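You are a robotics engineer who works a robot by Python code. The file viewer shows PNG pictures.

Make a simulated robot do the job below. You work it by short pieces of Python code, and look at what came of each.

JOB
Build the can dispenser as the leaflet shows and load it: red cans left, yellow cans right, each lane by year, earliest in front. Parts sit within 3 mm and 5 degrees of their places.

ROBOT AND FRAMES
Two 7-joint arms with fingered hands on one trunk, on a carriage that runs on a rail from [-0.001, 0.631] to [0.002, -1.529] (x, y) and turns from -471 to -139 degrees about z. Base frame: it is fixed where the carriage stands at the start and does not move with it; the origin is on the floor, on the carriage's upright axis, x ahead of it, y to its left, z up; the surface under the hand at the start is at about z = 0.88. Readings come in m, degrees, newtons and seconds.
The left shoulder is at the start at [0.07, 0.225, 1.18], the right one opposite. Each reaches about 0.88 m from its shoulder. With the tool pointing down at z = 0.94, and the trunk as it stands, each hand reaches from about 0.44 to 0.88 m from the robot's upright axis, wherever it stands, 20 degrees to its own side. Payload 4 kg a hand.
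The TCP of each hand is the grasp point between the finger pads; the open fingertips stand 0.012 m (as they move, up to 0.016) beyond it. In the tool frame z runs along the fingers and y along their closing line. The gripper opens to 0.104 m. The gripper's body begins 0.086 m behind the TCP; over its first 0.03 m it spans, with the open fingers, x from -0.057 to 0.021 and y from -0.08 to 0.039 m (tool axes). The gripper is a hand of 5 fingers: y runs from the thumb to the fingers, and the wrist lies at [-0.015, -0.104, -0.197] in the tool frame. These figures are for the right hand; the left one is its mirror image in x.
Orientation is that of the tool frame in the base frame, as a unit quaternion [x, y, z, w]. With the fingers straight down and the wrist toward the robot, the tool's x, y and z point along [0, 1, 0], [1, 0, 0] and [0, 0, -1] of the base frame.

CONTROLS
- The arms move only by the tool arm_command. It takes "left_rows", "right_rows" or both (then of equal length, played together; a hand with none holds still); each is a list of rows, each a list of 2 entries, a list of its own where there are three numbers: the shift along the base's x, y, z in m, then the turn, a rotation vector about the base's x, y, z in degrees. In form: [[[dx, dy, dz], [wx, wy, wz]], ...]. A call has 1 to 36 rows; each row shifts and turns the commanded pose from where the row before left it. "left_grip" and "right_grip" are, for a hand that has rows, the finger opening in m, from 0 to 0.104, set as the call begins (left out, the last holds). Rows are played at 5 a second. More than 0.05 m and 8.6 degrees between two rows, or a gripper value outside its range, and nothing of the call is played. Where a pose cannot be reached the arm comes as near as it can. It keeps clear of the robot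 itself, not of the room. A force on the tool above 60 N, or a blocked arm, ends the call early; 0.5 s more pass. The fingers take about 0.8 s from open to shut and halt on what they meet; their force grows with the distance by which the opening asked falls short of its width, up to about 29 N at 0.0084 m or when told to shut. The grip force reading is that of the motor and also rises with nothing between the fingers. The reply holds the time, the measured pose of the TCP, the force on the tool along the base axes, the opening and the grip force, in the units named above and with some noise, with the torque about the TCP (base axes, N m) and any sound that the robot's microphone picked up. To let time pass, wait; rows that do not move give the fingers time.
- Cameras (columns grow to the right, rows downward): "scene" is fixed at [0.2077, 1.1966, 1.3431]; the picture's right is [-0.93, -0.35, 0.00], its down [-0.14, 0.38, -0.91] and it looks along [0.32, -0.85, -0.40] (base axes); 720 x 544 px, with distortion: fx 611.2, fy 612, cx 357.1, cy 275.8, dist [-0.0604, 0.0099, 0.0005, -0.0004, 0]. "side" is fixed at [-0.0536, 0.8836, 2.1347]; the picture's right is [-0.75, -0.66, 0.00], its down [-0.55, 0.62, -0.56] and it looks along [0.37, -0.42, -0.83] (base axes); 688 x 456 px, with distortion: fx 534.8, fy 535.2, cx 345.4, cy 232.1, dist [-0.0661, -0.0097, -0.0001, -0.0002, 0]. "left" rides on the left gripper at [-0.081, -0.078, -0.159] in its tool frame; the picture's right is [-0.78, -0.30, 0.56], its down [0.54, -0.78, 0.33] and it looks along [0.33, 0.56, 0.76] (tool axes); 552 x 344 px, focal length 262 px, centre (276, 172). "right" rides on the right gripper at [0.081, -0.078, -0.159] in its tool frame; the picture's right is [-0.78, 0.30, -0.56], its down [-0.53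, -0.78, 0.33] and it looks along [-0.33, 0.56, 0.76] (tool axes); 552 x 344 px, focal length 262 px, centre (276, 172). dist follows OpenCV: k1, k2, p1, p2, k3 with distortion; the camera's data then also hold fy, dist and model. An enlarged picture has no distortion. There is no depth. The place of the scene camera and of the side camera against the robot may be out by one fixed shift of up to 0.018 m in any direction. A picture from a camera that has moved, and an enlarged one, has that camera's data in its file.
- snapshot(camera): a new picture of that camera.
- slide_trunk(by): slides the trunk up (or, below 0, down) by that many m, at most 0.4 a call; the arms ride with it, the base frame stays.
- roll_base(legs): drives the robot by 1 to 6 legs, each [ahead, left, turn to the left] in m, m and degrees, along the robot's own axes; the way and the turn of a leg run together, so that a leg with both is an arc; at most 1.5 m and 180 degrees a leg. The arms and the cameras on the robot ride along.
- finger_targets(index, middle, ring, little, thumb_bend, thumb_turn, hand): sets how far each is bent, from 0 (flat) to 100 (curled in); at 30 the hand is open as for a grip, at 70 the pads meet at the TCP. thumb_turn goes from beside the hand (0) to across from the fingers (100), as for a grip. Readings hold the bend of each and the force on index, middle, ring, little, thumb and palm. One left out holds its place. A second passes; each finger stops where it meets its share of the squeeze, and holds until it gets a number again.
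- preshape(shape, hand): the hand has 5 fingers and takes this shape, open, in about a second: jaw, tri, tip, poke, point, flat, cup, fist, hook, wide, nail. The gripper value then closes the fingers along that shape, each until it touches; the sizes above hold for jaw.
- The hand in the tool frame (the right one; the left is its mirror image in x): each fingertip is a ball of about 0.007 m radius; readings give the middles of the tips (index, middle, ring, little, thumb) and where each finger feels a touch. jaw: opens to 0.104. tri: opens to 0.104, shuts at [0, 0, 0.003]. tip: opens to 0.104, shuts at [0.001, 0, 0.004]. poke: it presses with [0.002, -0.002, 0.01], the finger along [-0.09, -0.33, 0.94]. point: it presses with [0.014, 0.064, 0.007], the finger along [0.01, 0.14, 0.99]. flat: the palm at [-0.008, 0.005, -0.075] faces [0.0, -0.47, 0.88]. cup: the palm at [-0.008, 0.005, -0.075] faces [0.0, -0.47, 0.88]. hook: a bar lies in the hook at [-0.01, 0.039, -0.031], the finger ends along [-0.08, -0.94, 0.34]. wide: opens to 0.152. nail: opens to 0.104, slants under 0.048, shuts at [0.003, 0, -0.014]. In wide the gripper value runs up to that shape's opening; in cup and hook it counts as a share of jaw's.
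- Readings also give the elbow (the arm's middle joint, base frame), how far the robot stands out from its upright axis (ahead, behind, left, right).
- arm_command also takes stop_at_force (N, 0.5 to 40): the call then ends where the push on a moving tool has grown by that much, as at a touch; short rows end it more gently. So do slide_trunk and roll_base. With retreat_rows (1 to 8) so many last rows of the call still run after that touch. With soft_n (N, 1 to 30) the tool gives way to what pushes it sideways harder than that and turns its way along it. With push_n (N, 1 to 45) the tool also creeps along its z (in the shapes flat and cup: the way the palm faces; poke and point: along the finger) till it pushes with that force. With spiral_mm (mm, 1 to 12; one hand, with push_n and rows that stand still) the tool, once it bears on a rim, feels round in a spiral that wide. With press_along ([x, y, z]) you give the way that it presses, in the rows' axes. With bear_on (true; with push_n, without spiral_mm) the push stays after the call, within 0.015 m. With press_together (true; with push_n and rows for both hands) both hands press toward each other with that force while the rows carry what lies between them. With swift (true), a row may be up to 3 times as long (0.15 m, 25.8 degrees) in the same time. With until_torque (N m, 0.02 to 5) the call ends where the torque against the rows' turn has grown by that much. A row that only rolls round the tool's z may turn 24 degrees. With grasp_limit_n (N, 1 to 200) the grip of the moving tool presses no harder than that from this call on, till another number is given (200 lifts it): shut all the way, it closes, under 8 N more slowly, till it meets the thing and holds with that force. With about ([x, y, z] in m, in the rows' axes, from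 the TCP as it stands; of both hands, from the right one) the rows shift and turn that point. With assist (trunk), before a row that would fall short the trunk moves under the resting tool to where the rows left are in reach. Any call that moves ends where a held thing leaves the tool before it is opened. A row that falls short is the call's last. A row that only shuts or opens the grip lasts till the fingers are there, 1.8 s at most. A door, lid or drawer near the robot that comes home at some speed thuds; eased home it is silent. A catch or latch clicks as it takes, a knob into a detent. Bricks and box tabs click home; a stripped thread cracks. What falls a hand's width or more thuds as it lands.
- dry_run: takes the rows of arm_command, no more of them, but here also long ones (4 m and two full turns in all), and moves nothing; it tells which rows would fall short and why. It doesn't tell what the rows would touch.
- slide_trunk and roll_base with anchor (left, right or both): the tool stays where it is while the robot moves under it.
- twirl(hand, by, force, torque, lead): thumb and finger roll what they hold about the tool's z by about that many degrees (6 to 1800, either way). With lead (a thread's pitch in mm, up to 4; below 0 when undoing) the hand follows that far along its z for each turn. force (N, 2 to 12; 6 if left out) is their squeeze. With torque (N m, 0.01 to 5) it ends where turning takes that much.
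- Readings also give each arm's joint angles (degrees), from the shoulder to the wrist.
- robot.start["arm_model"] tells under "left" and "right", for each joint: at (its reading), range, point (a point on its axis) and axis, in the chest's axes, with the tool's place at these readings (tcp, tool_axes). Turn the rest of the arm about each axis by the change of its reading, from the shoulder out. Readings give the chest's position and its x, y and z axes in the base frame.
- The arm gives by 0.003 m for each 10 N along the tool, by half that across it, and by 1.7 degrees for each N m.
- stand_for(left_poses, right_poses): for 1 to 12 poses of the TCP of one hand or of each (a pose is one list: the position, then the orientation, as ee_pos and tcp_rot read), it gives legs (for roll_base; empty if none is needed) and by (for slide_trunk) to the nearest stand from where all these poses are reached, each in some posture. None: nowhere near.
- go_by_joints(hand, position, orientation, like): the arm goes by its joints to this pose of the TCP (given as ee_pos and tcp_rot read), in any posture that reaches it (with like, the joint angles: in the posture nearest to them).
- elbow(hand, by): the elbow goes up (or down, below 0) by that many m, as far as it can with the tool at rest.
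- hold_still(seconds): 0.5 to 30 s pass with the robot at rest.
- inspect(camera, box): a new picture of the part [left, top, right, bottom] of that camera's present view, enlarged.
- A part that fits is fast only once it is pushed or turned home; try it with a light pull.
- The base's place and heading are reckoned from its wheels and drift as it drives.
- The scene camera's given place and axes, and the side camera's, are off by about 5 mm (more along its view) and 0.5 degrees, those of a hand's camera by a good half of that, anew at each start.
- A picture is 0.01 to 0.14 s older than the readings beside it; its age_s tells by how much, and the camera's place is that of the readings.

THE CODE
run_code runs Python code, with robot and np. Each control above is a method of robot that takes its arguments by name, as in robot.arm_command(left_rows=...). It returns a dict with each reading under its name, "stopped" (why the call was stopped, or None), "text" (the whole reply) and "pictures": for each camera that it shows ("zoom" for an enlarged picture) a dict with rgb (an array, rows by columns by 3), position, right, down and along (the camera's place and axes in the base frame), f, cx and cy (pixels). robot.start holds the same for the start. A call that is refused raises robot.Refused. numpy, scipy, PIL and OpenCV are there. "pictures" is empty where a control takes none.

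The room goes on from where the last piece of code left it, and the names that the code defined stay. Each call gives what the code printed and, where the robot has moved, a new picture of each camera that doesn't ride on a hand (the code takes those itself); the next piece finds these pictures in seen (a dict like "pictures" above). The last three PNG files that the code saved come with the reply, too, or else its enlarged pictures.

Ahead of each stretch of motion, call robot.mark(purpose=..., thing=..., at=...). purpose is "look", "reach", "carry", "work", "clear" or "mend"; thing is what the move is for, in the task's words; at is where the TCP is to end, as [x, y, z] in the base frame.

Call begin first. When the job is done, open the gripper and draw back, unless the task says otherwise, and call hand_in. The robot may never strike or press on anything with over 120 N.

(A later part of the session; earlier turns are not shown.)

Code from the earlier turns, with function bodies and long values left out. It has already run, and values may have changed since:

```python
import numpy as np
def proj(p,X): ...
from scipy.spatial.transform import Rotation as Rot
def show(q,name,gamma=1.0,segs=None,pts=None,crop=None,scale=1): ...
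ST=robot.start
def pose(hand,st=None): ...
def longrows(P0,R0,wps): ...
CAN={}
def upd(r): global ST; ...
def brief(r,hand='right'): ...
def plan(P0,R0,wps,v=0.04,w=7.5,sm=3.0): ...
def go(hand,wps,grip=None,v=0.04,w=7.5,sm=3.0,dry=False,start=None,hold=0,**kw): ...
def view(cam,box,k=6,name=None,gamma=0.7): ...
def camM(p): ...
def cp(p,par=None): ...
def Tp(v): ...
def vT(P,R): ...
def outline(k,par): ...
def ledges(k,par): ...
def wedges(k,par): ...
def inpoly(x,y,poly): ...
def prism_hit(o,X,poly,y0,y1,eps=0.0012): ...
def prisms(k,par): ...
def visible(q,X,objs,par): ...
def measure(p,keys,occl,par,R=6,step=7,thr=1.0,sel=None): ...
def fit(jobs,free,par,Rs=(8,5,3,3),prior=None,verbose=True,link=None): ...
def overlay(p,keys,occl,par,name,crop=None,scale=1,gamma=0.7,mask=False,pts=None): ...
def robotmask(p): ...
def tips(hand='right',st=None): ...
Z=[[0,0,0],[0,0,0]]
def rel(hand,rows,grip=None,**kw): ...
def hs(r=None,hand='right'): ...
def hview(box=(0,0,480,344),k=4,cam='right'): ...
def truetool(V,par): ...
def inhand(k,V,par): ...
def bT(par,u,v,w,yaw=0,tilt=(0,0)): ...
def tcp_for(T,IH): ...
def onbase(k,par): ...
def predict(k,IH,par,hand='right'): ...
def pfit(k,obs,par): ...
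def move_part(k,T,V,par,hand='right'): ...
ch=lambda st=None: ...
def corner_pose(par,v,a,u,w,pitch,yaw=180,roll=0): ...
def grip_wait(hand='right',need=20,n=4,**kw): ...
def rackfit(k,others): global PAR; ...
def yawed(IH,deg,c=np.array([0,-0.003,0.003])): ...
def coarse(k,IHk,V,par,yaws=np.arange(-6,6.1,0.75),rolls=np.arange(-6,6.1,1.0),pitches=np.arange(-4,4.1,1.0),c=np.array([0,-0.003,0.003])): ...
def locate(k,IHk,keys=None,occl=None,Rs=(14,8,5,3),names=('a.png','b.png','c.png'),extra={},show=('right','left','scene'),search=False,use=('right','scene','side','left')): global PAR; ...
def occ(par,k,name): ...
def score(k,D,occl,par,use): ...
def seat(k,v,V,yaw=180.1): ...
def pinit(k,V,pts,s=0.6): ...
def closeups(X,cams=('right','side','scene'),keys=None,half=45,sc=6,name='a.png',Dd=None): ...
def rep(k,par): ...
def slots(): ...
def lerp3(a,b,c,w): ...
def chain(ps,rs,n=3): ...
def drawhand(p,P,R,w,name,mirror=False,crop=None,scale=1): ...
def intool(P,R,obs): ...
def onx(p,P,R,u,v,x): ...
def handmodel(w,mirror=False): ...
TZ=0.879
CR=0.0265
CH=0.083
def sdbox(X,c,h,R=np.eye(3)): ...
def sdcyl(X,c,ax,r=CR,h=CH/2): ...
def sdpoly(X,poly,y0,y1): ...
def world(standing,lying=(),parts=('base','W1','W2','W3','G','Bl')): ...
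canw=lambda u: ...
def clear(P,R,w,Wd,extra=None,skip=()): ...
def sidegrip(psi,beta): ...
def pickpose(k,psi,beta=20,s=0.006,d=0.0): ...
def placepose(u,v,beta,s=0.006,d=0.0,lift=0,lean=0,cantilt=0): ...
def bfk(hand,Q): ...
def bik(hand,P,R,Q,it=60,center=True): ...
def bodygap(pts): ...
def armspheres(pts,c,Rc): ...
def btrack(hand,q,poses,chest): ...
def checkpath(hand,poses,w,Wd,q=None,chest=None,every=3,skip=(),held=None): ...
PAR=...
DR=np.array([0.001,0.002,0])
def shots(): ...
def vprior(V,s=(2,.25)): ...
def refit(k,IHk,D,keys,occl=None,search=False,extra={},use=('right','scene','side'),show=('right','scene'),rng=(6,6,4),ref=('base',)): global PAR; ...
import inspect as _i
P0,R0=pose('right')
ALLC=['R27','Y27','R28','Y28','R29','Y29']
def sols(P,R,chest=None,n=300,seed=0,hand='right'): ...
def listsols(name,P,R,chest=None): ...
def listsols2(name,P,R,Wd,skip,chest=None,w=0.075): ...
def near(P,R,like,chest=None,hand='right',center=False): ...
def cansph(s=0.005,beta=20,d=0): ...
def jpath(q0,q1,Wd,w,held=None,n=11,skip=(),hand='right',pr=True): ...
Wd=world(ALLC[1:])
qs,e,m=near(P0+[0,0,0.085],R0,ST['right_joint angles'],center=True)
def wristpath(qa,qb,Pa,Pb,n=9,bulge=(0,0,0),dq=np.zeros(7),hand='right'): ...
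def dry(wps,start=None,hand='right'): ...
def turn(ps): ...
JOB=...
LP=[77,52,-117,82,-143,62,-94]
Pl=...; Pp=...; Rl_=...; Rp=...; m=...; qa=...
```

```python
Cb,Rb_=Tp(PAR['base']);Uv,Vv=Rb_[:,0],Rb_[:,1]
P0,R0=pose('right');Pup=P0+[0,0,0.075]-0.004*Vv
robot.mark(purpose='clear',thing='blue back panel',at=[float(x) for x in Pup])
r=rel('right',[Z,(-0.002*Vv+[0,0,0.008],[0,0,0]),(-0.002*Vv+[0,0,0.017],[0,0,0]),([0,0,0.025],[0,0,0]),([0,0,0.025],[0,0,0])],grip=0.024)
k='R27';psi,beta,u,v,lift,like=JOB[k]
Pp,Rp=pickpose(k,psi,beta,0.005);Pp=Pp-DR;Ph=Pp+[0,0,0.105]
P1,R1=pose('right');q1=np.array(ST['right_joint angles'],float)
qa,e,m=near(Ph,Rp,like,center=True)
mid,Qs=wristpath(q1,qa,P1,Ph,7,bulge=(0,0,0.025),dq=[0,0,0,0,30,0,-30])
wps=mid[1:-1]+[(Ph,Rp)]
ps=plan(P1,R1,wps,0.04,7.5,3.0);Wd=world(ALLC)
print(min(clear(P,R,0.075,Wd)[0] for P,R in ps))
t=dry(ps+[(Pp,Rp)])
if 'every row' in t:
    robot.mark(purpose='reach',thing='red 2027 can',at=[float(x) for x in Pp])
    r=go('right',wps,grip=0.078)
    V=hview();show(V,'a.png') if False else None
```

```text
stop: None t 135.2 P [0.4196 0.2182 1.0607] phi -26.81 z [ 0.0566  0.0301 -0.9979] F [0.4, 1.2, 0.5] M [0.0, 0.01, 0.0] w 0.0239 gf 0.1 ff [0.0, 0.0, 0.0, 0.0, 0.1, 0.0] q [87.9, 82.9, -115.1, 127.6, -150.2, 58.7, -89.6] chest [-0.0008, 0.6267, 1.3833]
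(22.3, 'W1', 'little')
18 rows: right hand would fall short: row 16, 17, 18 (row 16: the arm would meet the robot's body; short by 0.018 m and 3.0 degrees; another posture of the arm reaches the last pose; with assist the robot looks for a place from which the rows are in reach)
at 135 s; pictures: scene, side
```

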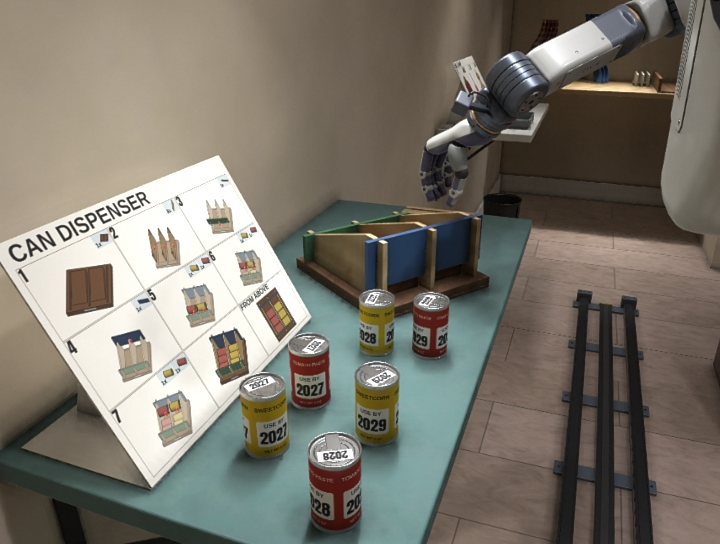

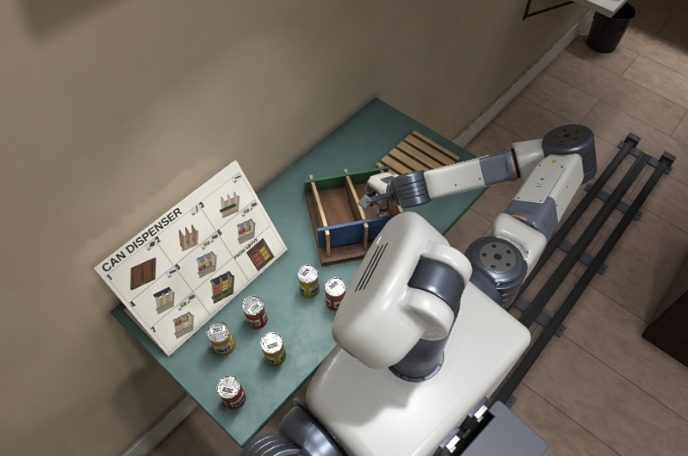

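```python
def dryq(ps,hand='right'):
    P,R=pose(hand);rows=longrows(P,R,[(w[0],w[1]) for w in ps])
    t=robot.dry_run(**{hand+'_rows':rows})['text'].split('\n')[0]
    return 'ok' if 'every row' in t else t[t.find('(row'):][:48]
def tryvariants(q1,qa,P1,R1,Ph,Rp,tail,d5s=(-60,-45,-30,30,45,60),d6s=(0,-20),bulge=(0,0,0.025),pre=[]):
    for d5 in d5s:
        for d6 in d6s:
            mid,Qs=wristpath(q1,qa,P1,Ph,7,bulge=bulge,dq=[0,0,0,0,d5,d6,-d5]);wps=pre+mid[1:-1]+[(Ph,Rp)];res=[]
            for vv,ww in((0.04,7.5),(0.03,6)):
                ps=plan(*pose('right'),wps,vv,ww,3.0);res.append((len(ps),dryq(ps+tail)))
            print(d5,d6,'turn',turn(mid),res)
tryvariants(q1,qa,P1,R1,Ph,Rp,[(Pp,Rp)])
```

```text
-60 0 turn 140 [(22, 'ok'), (27, 'ok')]
-60 -20 turn 157 [(25, 'ok'), (30, 'ok')]
-45 0 turn 129 [(21, 'ok'), (25, 'ok')]
-45 -20 turn 144 [(23, 'ok'), (28, 'ok')]
-30 0 turn 119 [(19, 'ok'), (23, 'ok')]
-30 -20 turn 132 [(21, 'ok'), (25, 'ok')]
30 0 turn 95 [(17, "(row 16: the arm would meet the robot's body; sh"), (21, "(row 19: the arm would meet the robot's body; sh")]
30 -20 turn 88 [(18, "(row 16: the arm would meet the robot's body; sh"), (22, "(row 20: the arm would meet the robot's body; sh")]
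45 0 turn 98 [(17, "(row 15: the arm would meet the robot's body; sh"), (21, "(row 19: the arm would meet the robot's body; sh")]
45 -20 turn 90 [(18, "(row 15: the arm would meet the robot's body; sh"), (22, "(row 19: the arm would meet the robot's body; sh")]
60 0 turn 103 [(18, "(row 15: the arm would meet the robot's body; sh"), (22, "(row 18: the arm would meet the robot's body; sh")]
60 -20 turn 97 [(18, "(row 14: the arm would meet the robot's body; sh"), (22, "(row 17: the arm would meet the robot's body; sh")]
at 135 s; pictures: scene, side
```

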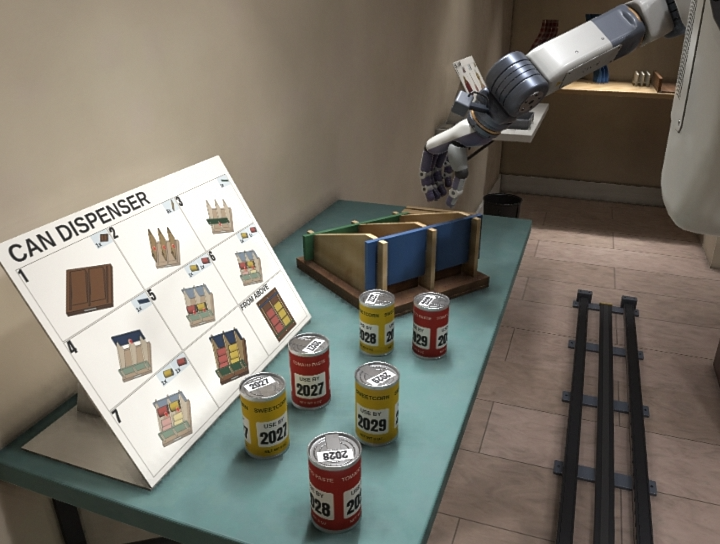

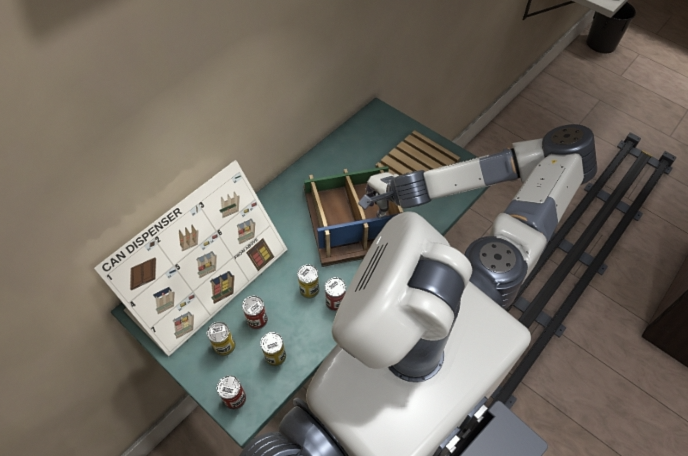

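```python
mid,Qs=wristpath(q1,qa,P1,Ph,7,bulge=(0,0,0.025),dq=[0,0,0,0,-35,0,35]);wps=mid[1:-1]+[(Ph,Rp)]
ps=plan(P1,R1,wps,0.04,7.5,3.0);Wd=world(ALLC)
cl=min(clear(P,R,0.078,Wd)[0] for P,R in ps);print(cl);print(Qs.round(0))
jp=[min((round(float((f(As[:,:3])-As[:,3]).min())*1000),n) for n,f in Wd.items()) for As in [armspheres(p,*ch()) for p in bfk('right',Qs)[2]]];print(jp)
t=dryq(ps+[(Pp,Rp)]);print(t)
if t=='ok' and cl[0]>15:
    robot.mark(purpose='reach',thing='red 2027 can',at=[float(x) for x in Pp])
    r=go('right',wps,grip=0.078)
    V=hview()
    from PIL import Image
    Image.fromarray(V['rgb']).save('a.png');print(V['rgb'].shape,V.keys())
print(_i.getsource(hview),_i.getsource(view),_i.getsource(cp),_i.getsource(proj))
```

```text
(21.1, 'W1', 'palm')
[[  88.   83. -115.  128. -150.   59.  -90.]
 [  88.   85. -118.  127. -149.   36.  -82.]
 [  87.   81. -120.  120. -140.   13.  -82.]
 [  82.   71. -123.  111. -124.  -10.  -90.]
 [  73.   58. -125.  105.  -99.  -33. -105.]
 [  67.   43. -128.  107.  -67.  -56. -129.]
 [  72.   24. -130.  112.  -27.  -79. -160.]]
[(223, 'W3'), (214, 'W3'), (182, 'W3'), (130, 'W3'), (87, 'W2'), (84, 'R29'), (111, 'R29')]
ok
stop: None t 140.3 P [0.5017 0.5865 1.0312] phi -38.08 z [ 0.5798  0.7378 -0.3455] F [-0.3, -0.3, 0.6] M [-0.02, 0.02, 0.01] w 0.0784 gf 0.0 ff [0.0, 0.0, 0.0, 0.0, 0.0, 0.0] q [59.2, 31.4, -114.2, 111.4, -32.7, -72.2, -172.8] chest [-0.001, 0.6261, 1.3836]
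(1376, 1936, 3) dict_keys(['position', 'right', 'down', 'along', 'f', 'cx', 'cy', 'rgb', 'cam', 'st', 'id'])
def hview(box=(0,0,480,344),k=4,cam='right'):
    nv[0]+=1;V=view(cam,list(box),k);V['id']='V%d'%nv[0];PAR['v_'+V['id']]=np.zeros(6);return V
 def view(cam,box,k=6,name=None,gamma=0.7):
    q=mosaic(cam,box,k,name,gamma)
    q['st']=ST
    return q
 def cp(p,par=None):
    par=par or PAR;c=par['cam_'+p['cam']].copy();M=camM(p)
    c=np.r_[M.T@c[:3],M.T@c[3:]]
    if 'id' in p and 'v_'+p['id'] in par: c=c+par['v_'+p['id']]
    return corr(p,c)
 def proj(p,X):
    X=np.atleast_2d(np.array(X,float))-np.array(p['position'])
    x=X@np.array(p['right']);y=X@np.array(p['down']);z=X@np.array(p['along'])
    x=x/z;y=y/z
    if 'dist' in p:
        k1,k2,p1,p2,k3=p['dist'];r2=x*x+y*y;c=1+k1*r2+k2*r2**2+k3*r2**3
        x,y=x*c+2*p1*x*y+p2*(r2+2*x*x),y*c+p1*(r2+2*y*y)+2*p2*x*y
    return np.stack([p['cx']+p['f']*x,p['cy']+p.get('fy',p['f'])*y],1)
at 140 s; pictures: scene, side, a.png
```

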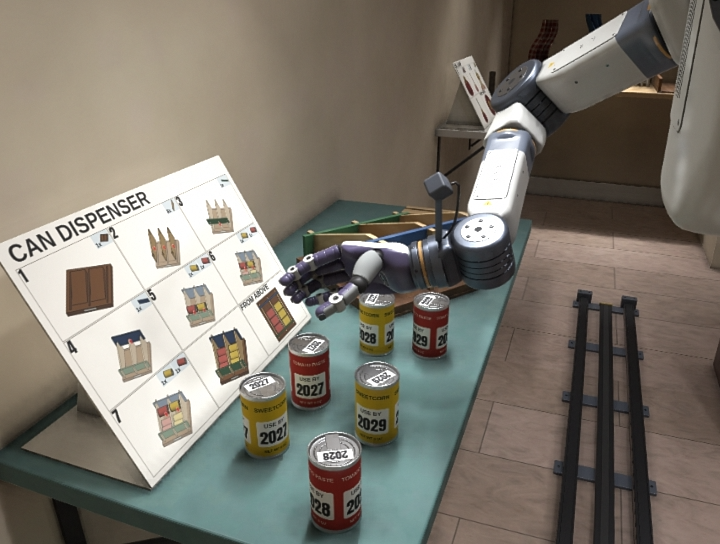

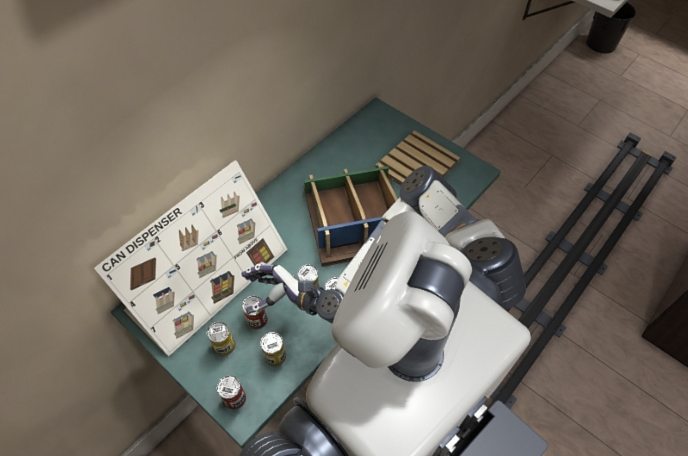

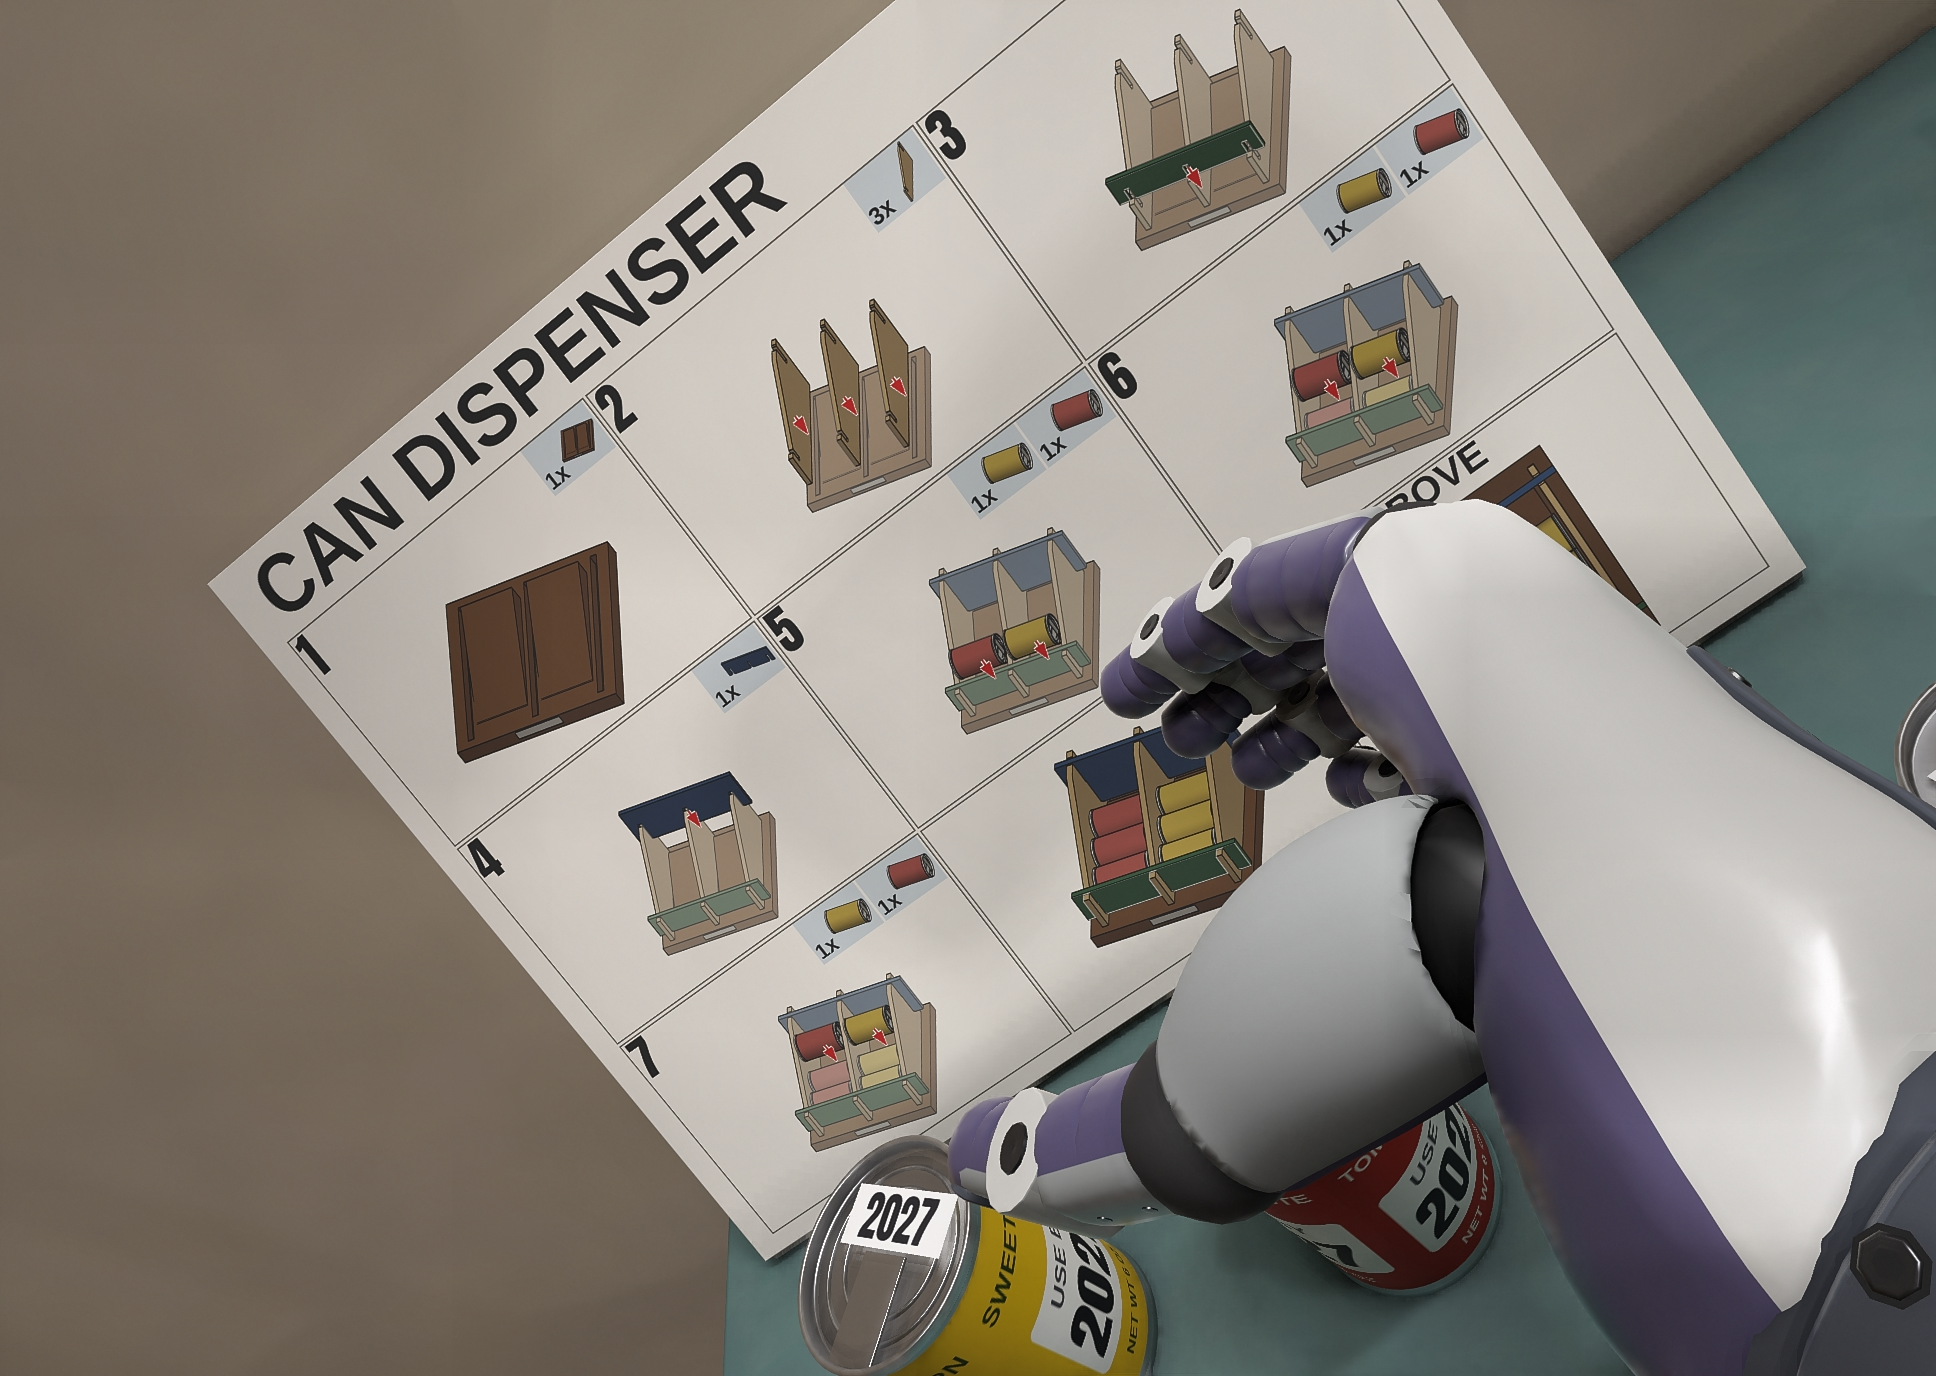

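```python
import cv2
from scipy.ndimage import map_coordinates,gaussian_filter
from scipy.optimize import least_squares
print(CR,CH,TZ)
def canpts(C,ax,cam,n=48,rr=None,hh=None):
    """outline points of a can as seen from the camera: (points, tangents, kind)"""
    rr=rr or CR;hh=hh or CH;ax=ax/np.linalg.norm(ax);o=np.array(cam['position'])-C;h=o@ax;rad=o-h*ax;dist=np.linalg.norm(rad);e1=rad/dist;e2=np.cross(ax,e1)
    al=np.arccos(min(1,rr/dist));X=[];T=[];K=[]
    for sg in(1,-1):
        full=sg*h>hh/2
        for a in (np.linspace(-np.pi,np.pi,n,endpoint=False) if full else np.linspace(-al,al,n//2)):
            X.append(C+sg*hh/2*ax+rr*(np.cos(a)*e1+np.sin(a)*e2));T.append(-np.sin(a)*e1+np.cos(a)*e2);K.append(('sil' if (not full or abs(a)>al) else 'in'))
    for sg in(1,-1):
        for t in np.linspace(-0.42,0.42,n//2): X.append(C+t*hh*ax+(rr-0.0005)*(np.cos(al)*e1+sg*np.sin(al)*e2));T.append(ax);K.append('side')
    return np.array(X),np.array(T),np.array(K)
def drawcans(p,cans,name,scale=1,crop=None):
    im=np.ascontiguousarray(p['rgb']).copy();c=cp(p)
    for C,ax in cans:
        X,T,K=canpts(np.array(C),np.array(ax,float),c,96)
        for x,y in proj(c,X): cv2.circle(im,(int(x*16),int(y*16)),24,(0,255,255),-1,cv2.LINE_AA,4)
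    if crop: im=im[crop[1]:crop[3],crop[0]:crop[2]]
    Image.fromarray(cv2.resize(im,None,fx=scale,fy=scale,interpolation=cv2.INTER_AREA)).save(name)
UP=np.array([0,0,1.]);stand=lambda k:(np.r_[CAN[k][:2],TZ+CH/2],UP)
V=hview((150,200,552,344),5);PAR['v_'+V['id']][:3]=DR*1000
C=view('scene',[220,270,470,540],4)
drawcans(V,[stand(k) for k in ('R27','Y27','Y28')],'a.png',0.8);drawcans(C,[stand(k) for k in ALLC],'b.png')
```

```text
0.0265 0.083 0.879
at 140 s; pictures: a.png, b.png
```

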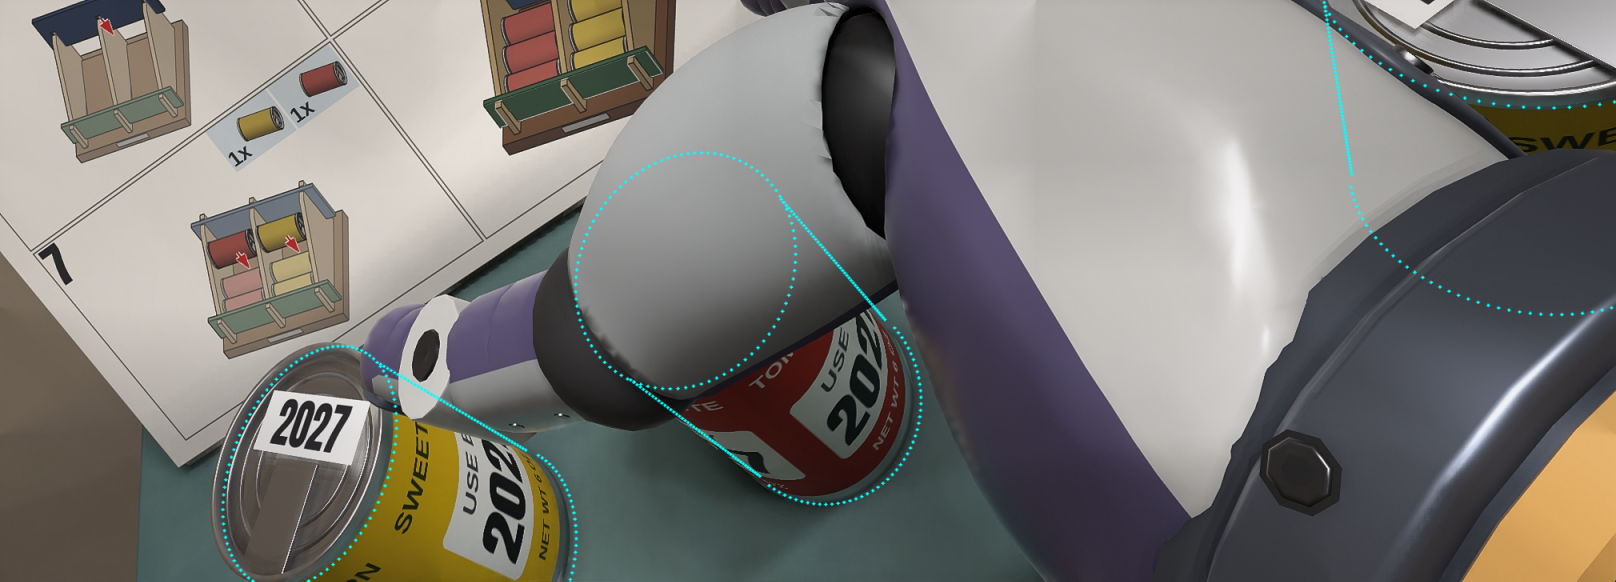

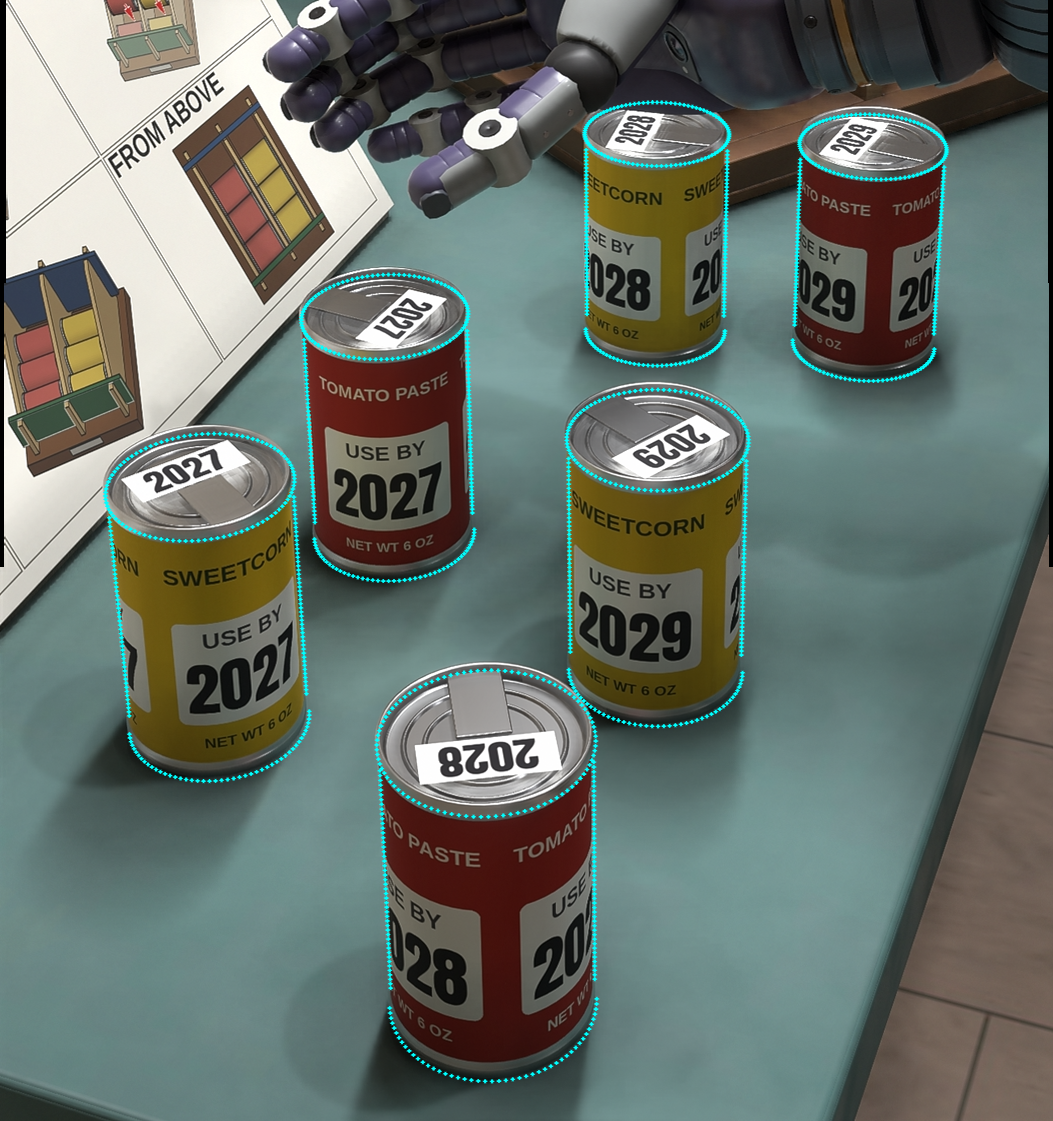

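```python
def lab(p):
    if '_lab' not in p: p['_lab']=np.stack([gaussian_filter(c,1.2) for c in cv2.cvtColor(np.ascontiguousarray(p['rgb']),cv2.COLOR_RGB2LAB).astype(float).transpose(2,0,1)],0)
    return p['_lab']
def edges(p,X,T,Rpx):
    c=cp(p);x=proj(c,X);t=proj(c,X+1e-4*T)-x;t/=np.linalg.norm(t,axis=1,keepdims=True).clip(1e-9);n=np.c_[-t[:,1],t[:,0]]
    ss=np.arange(-Rpx-1,Rpx+1.01,0.5);L=lab(p);H,W=L.shape[1:]
    pr=0
    for a in(-3,-1.5,0,1.5,3):
        xy=x[:,None]+ss[None,:,None]*n[:,None]+a*t[:,None]
        pr=pr+np.stack([map_coordinates(L[i],[xy[...,1],xy[...,0]],order=1,mode='nearest')*wt for i,wt in enumerate((1,2,2))],-1)/5
    g=np.linalg.norm(pr[:,2:]-pr[:,:-2],axis=2);s2=ss[1:-1];g=np.minimum(g,14)+0.02*g
    gw=g*np.exp(-0.5*(s2/(0.9*Rpx))**2);i=gw.argmax(1);ok=(g[np.arange(len(i)),i]>1.5)&(i>0)&(i<len(s2)-1)&(x[:,0]>Rpx)&(x[:,1]>Rpx)&(x[:,0]<W-Rpx)&(x[:,1]<H-Rpx)
    return x+s2[i][:,None]*n,n,ok
def handmask(p,X,st=None,w=None,margin=0.002):
    """True where the hand hides X from camera p"""
    P,R=pose('right');S,N=handmodel(ST['right_opening'] if w is None else w);keep=N!='cam';S=S[keep]
    Cs=S[:,:3]@R.T+P+DR;o=np.array(cp(p)['position']);d=X-o;L=np.linalg.norm(d,axis=1);d=d/L[:,None]
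    t=(Cs-o)@d.T;dist=np.sqrt((np.sum((Cs-o)**2,1)[:,None]-t**2).clip(0))
    return ((dist<S[:,3:4]+margin)&(t<L[None]+0.005)&(t>0.02)).any(0)
print([k for k in ST.keys()])
```

```text
['stopped', 'text', 'clock', 'left_ee_pos', 'left_tcp_rot', 'left_contact_force', 'left_moment', 'left_gripper_width', 'left_grasp_force', 'left_shape', 'left_bend', 'left_finger forces', 'left_fingertips', 'left_joint angles', 'left_elbow', 'right_ee_pos', 'right_tcp_rot', 'right_contact_force', 'right_moment', 'right_gripper_width', 'right_grasp_force', 'right_shape', 'right_bend', 'right_finger forces', 'right_fingertips', 'right_joint angles', 'right_elbow', "right joints allow a turn about the tool's z of", 'trunk travel left (down, up)', 'robot x, y, heading', 'stands out', 'chest position', 'chest axes', 'pictures']
at 140 s; pictures: none, as the robot has not moved
```

```python
def handmask(p,X,margin=0.002):
    P,R=pose('right');S,N=handmodel(ST['right_gripper_width']);S=S[N!='cam']
    Cs=S[:,:3]@R.T+P+DR;o=np.array(cp(p)['position']);d=X-o;L=np.linalg.norm(d,axis=1);d=d/L[:,None]
    t=(Cs-o)@d.T;dist=np.sqrt((np.sum((Cs-o)**2,1)[:,None]-t**2).clip(0))
    return ((dist<S[:,3:4]+margin)&(t<L[None]+0.005)&(t>0.02)).any(0)
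def genfit(views,model,x0,Rs=(10,6,4),prior=None,hide=None,pr=True):
    """model(x,cam)-> list of (X,T,K); x in mm / degrees"""
    x=np.array(x0,float)
    for Rpx in Rs:
        obs=[]
        for p in views:
            X,T,K=[np.concatenate(a) for a in zip(*model(x,cp(p)))]
            xy,n,ok=edges(p,X,T,Rpx*p.get('rs',1));ok&=(K!='in')&~handmask(p,X)
            if hide: ok&=~hide(p,X)
            obs.append((p,cp(p),xy,n,ok))
        def res(x):
            out=[(np.sum((proj(c,np.concatenate([a[0] for a in model(x,c)]))-xy)*n,1))[ok] for p,c,xy,n,ok in obs]
            return np.concatenate(out+([prior(x)] if prior else []))
        n0=[len(o[4]) for o in obs]
        s=least_squares(res,x,loss='cauchy',f_scale=1.0,diff_step=None,x_scale=1.0,max_nfev=30);x=s.x
    if pr: print('fit',[(o[0]['cam'],int(o[4].sum())) for o in obs],'med',np.median(np.abs(s.fun)).round(2))
    return x
S_=view('side',[200,255,360,420],6)
def mdl(x,cam): return [canpts(np.r_[x[2*i:2*i+2]/1000,(x[12]+x[13]/2)/1000],UP,cam,48,x[14]/1000,x[13]/1000) for i in range(6)]
x0=np.r_[np.concatenate([np.array(CAN[k][:2])*1000 for k in ALLC]),879.5,84,26.5]
x=genfit([V,C,S_],mdl,x0,Rs=(10,6,4));print(x.round(1));print((x-x0).round(1))
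TZo,CHo,CRo=TZ,CH,CR
TZ,CH,CR=x[12]/1000,x[13]/1000,x[14]/1000
for i,k in enumerate(ALLC): CAN[k]=x[2*i:2*i+2]/1000
drawcans(V,[stand(k) for k in ('R27','Y27','Y28')],'a.png',0.8);drawcans(C,[stand(k) for k in ALLC],'b.png');drawcans(S_,[stand(k) for k in ALLC],'c.png')
```

```text
fit [('right', 65), ('scene', 552), ('side', 432)] med 0.37
[499.9 590.4 510.1 694.1 392.8 766.6 460.7 436.7 383.3 419.2 396.3 627.4
 882.2  81.9  26.1]
[ 0.2  0.3  0.3  0.2  0.1  0.2  0.5  0.5  0.3 -0.6  0.6 -0.1  2.7 -2.1
 -0.4]
at 140 s; pictures: a.png, b.png, c.png
```

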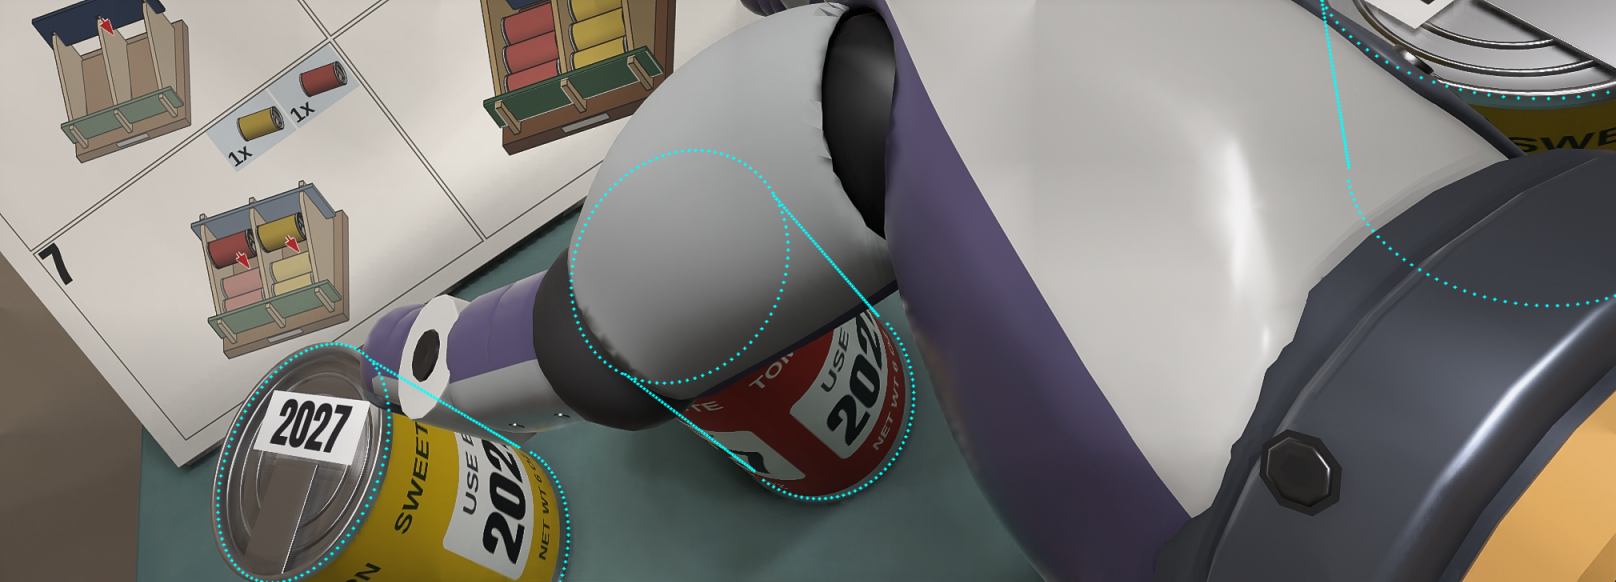

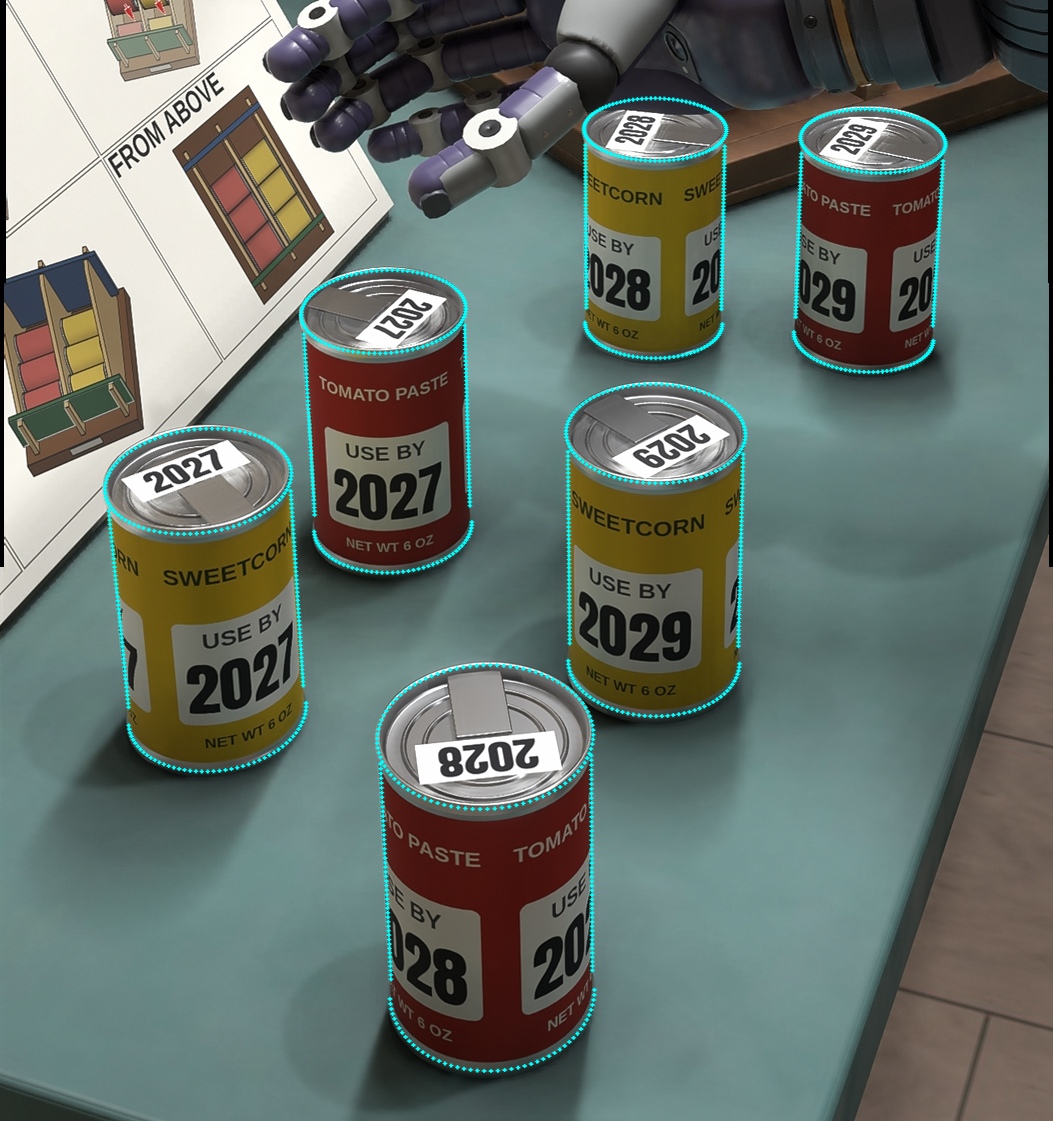

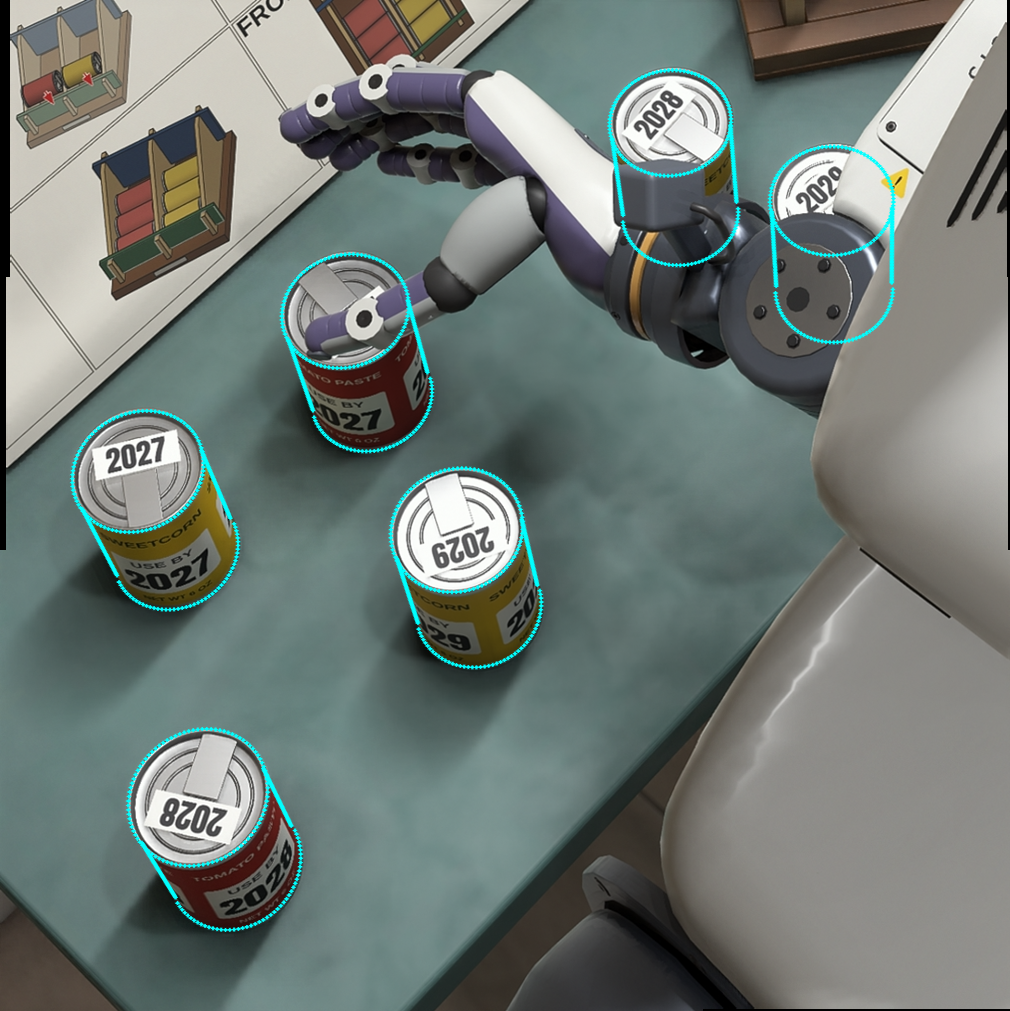

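```python
TZ,CH,CR=0.8795,0.0846,0.0263
def armnow(q=None):
    c,Rc=ch();q=np.array(ST['right_joint angles'] if q is None else q,float);p,A,pts,axs=bfk('right',q[None]);return c+Rc@p[0],Rc@A[0],pts[0]@Rc.T+c,axs[0]@Rc.T
p_,A_,pts,axs=armnow();P,R=pose('right');print('fk err',(p_-P).round(4));Wc=P+R@[-0.015,-0.104,-0.197]+DR;print(pts.round(3),axs.round(2),Wc)
print('j7 axis in tool',(R.T@axs[6]).round(3),'j6 axis in tool',(R.T@axs[5]).round(3))
C2=view('scene',[380,120,560,310],6);S2=view('side',[285,220,385,330],6)
def circ(c,a,r,n=72):
    a=a/np.linalg.norm(a);e=np.cross(a,[0.3,0.5,0.8]);e/=np.linalg.norm(e);f=np.cross(a,e);t=np.linspace(0,2*np.pi,n);return c+r*(np.cos(t)[:,None]*e+np.sin(t)[:,None]*f)
def drawpts(p,sets,name,scale=1):
    im=np.ascontiguousarray(p['rgb']).copy();c=cp(p)
    for X,col in sets:
        for x,y in proj(c,X): cv2.circle(im,(int(x*16),int(y*16)),24,col,-1,cv2.LINE_AA,4)
    Image.fromarray(cv2.resize(im,None,fx=scale,fy=scale,interpolation=cv2.INTER_AREA)).save(name)
a6=axs[5]*np.sign(axs[5][2]);a7=axs[6]*np.sign(axs[6]@(P-Wc));a5=axs[4]*np.sign(axs[4]@(pts[3]-Wc))
sets=[(circ(Wc+a6*0.04,a6,0.04),(255,0,0)),(circ(Wc-a6*0.04,a6,0.04),(0,255,255)),(Wc+np.linspace(-0.06,0.06,13)[:,None]*a6,(255,255,0)),(circ(Wc+a7*0.08,a7,0.04),(0,255,0)),(circ(Wc+a5*0.08,a5,0.04),(255,0,255))]
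drawpts(C2,sets,'a.png');drawpts(S2,sets,'b.png',1.5)
```

```text
fk err [-0.0008 -0.0001 -0.0007]
[[0.055 0.466 1.384]
 [0.049 0.396 1.384]
 [0.119 0.336 1.339]
 [0.287 0.213 1.223]
 [0.301 0.301 1.17 ]
 [0.301 0.501 1.084]
 [0.353 0.513 1.069]] [[-0.09 -1.    0.  ]
 [-0.51  0.05 -0.86]
 [ 0.68 -0.58 -0.44]
 [ 0.68  0.29  0.67]
 [-0.    0.92 -0.39]
 [ 0.17  0.39  0.9 ]
 [ 0.94  0.22 -0.27]] [0.3035 0.5032 1.0848]
j7 axis in tool [-0.     0.602  0.798] j6 axis in tool [ 0.992 -0.099  0.076]
at 140 s; pictures: a.png, b.png
```

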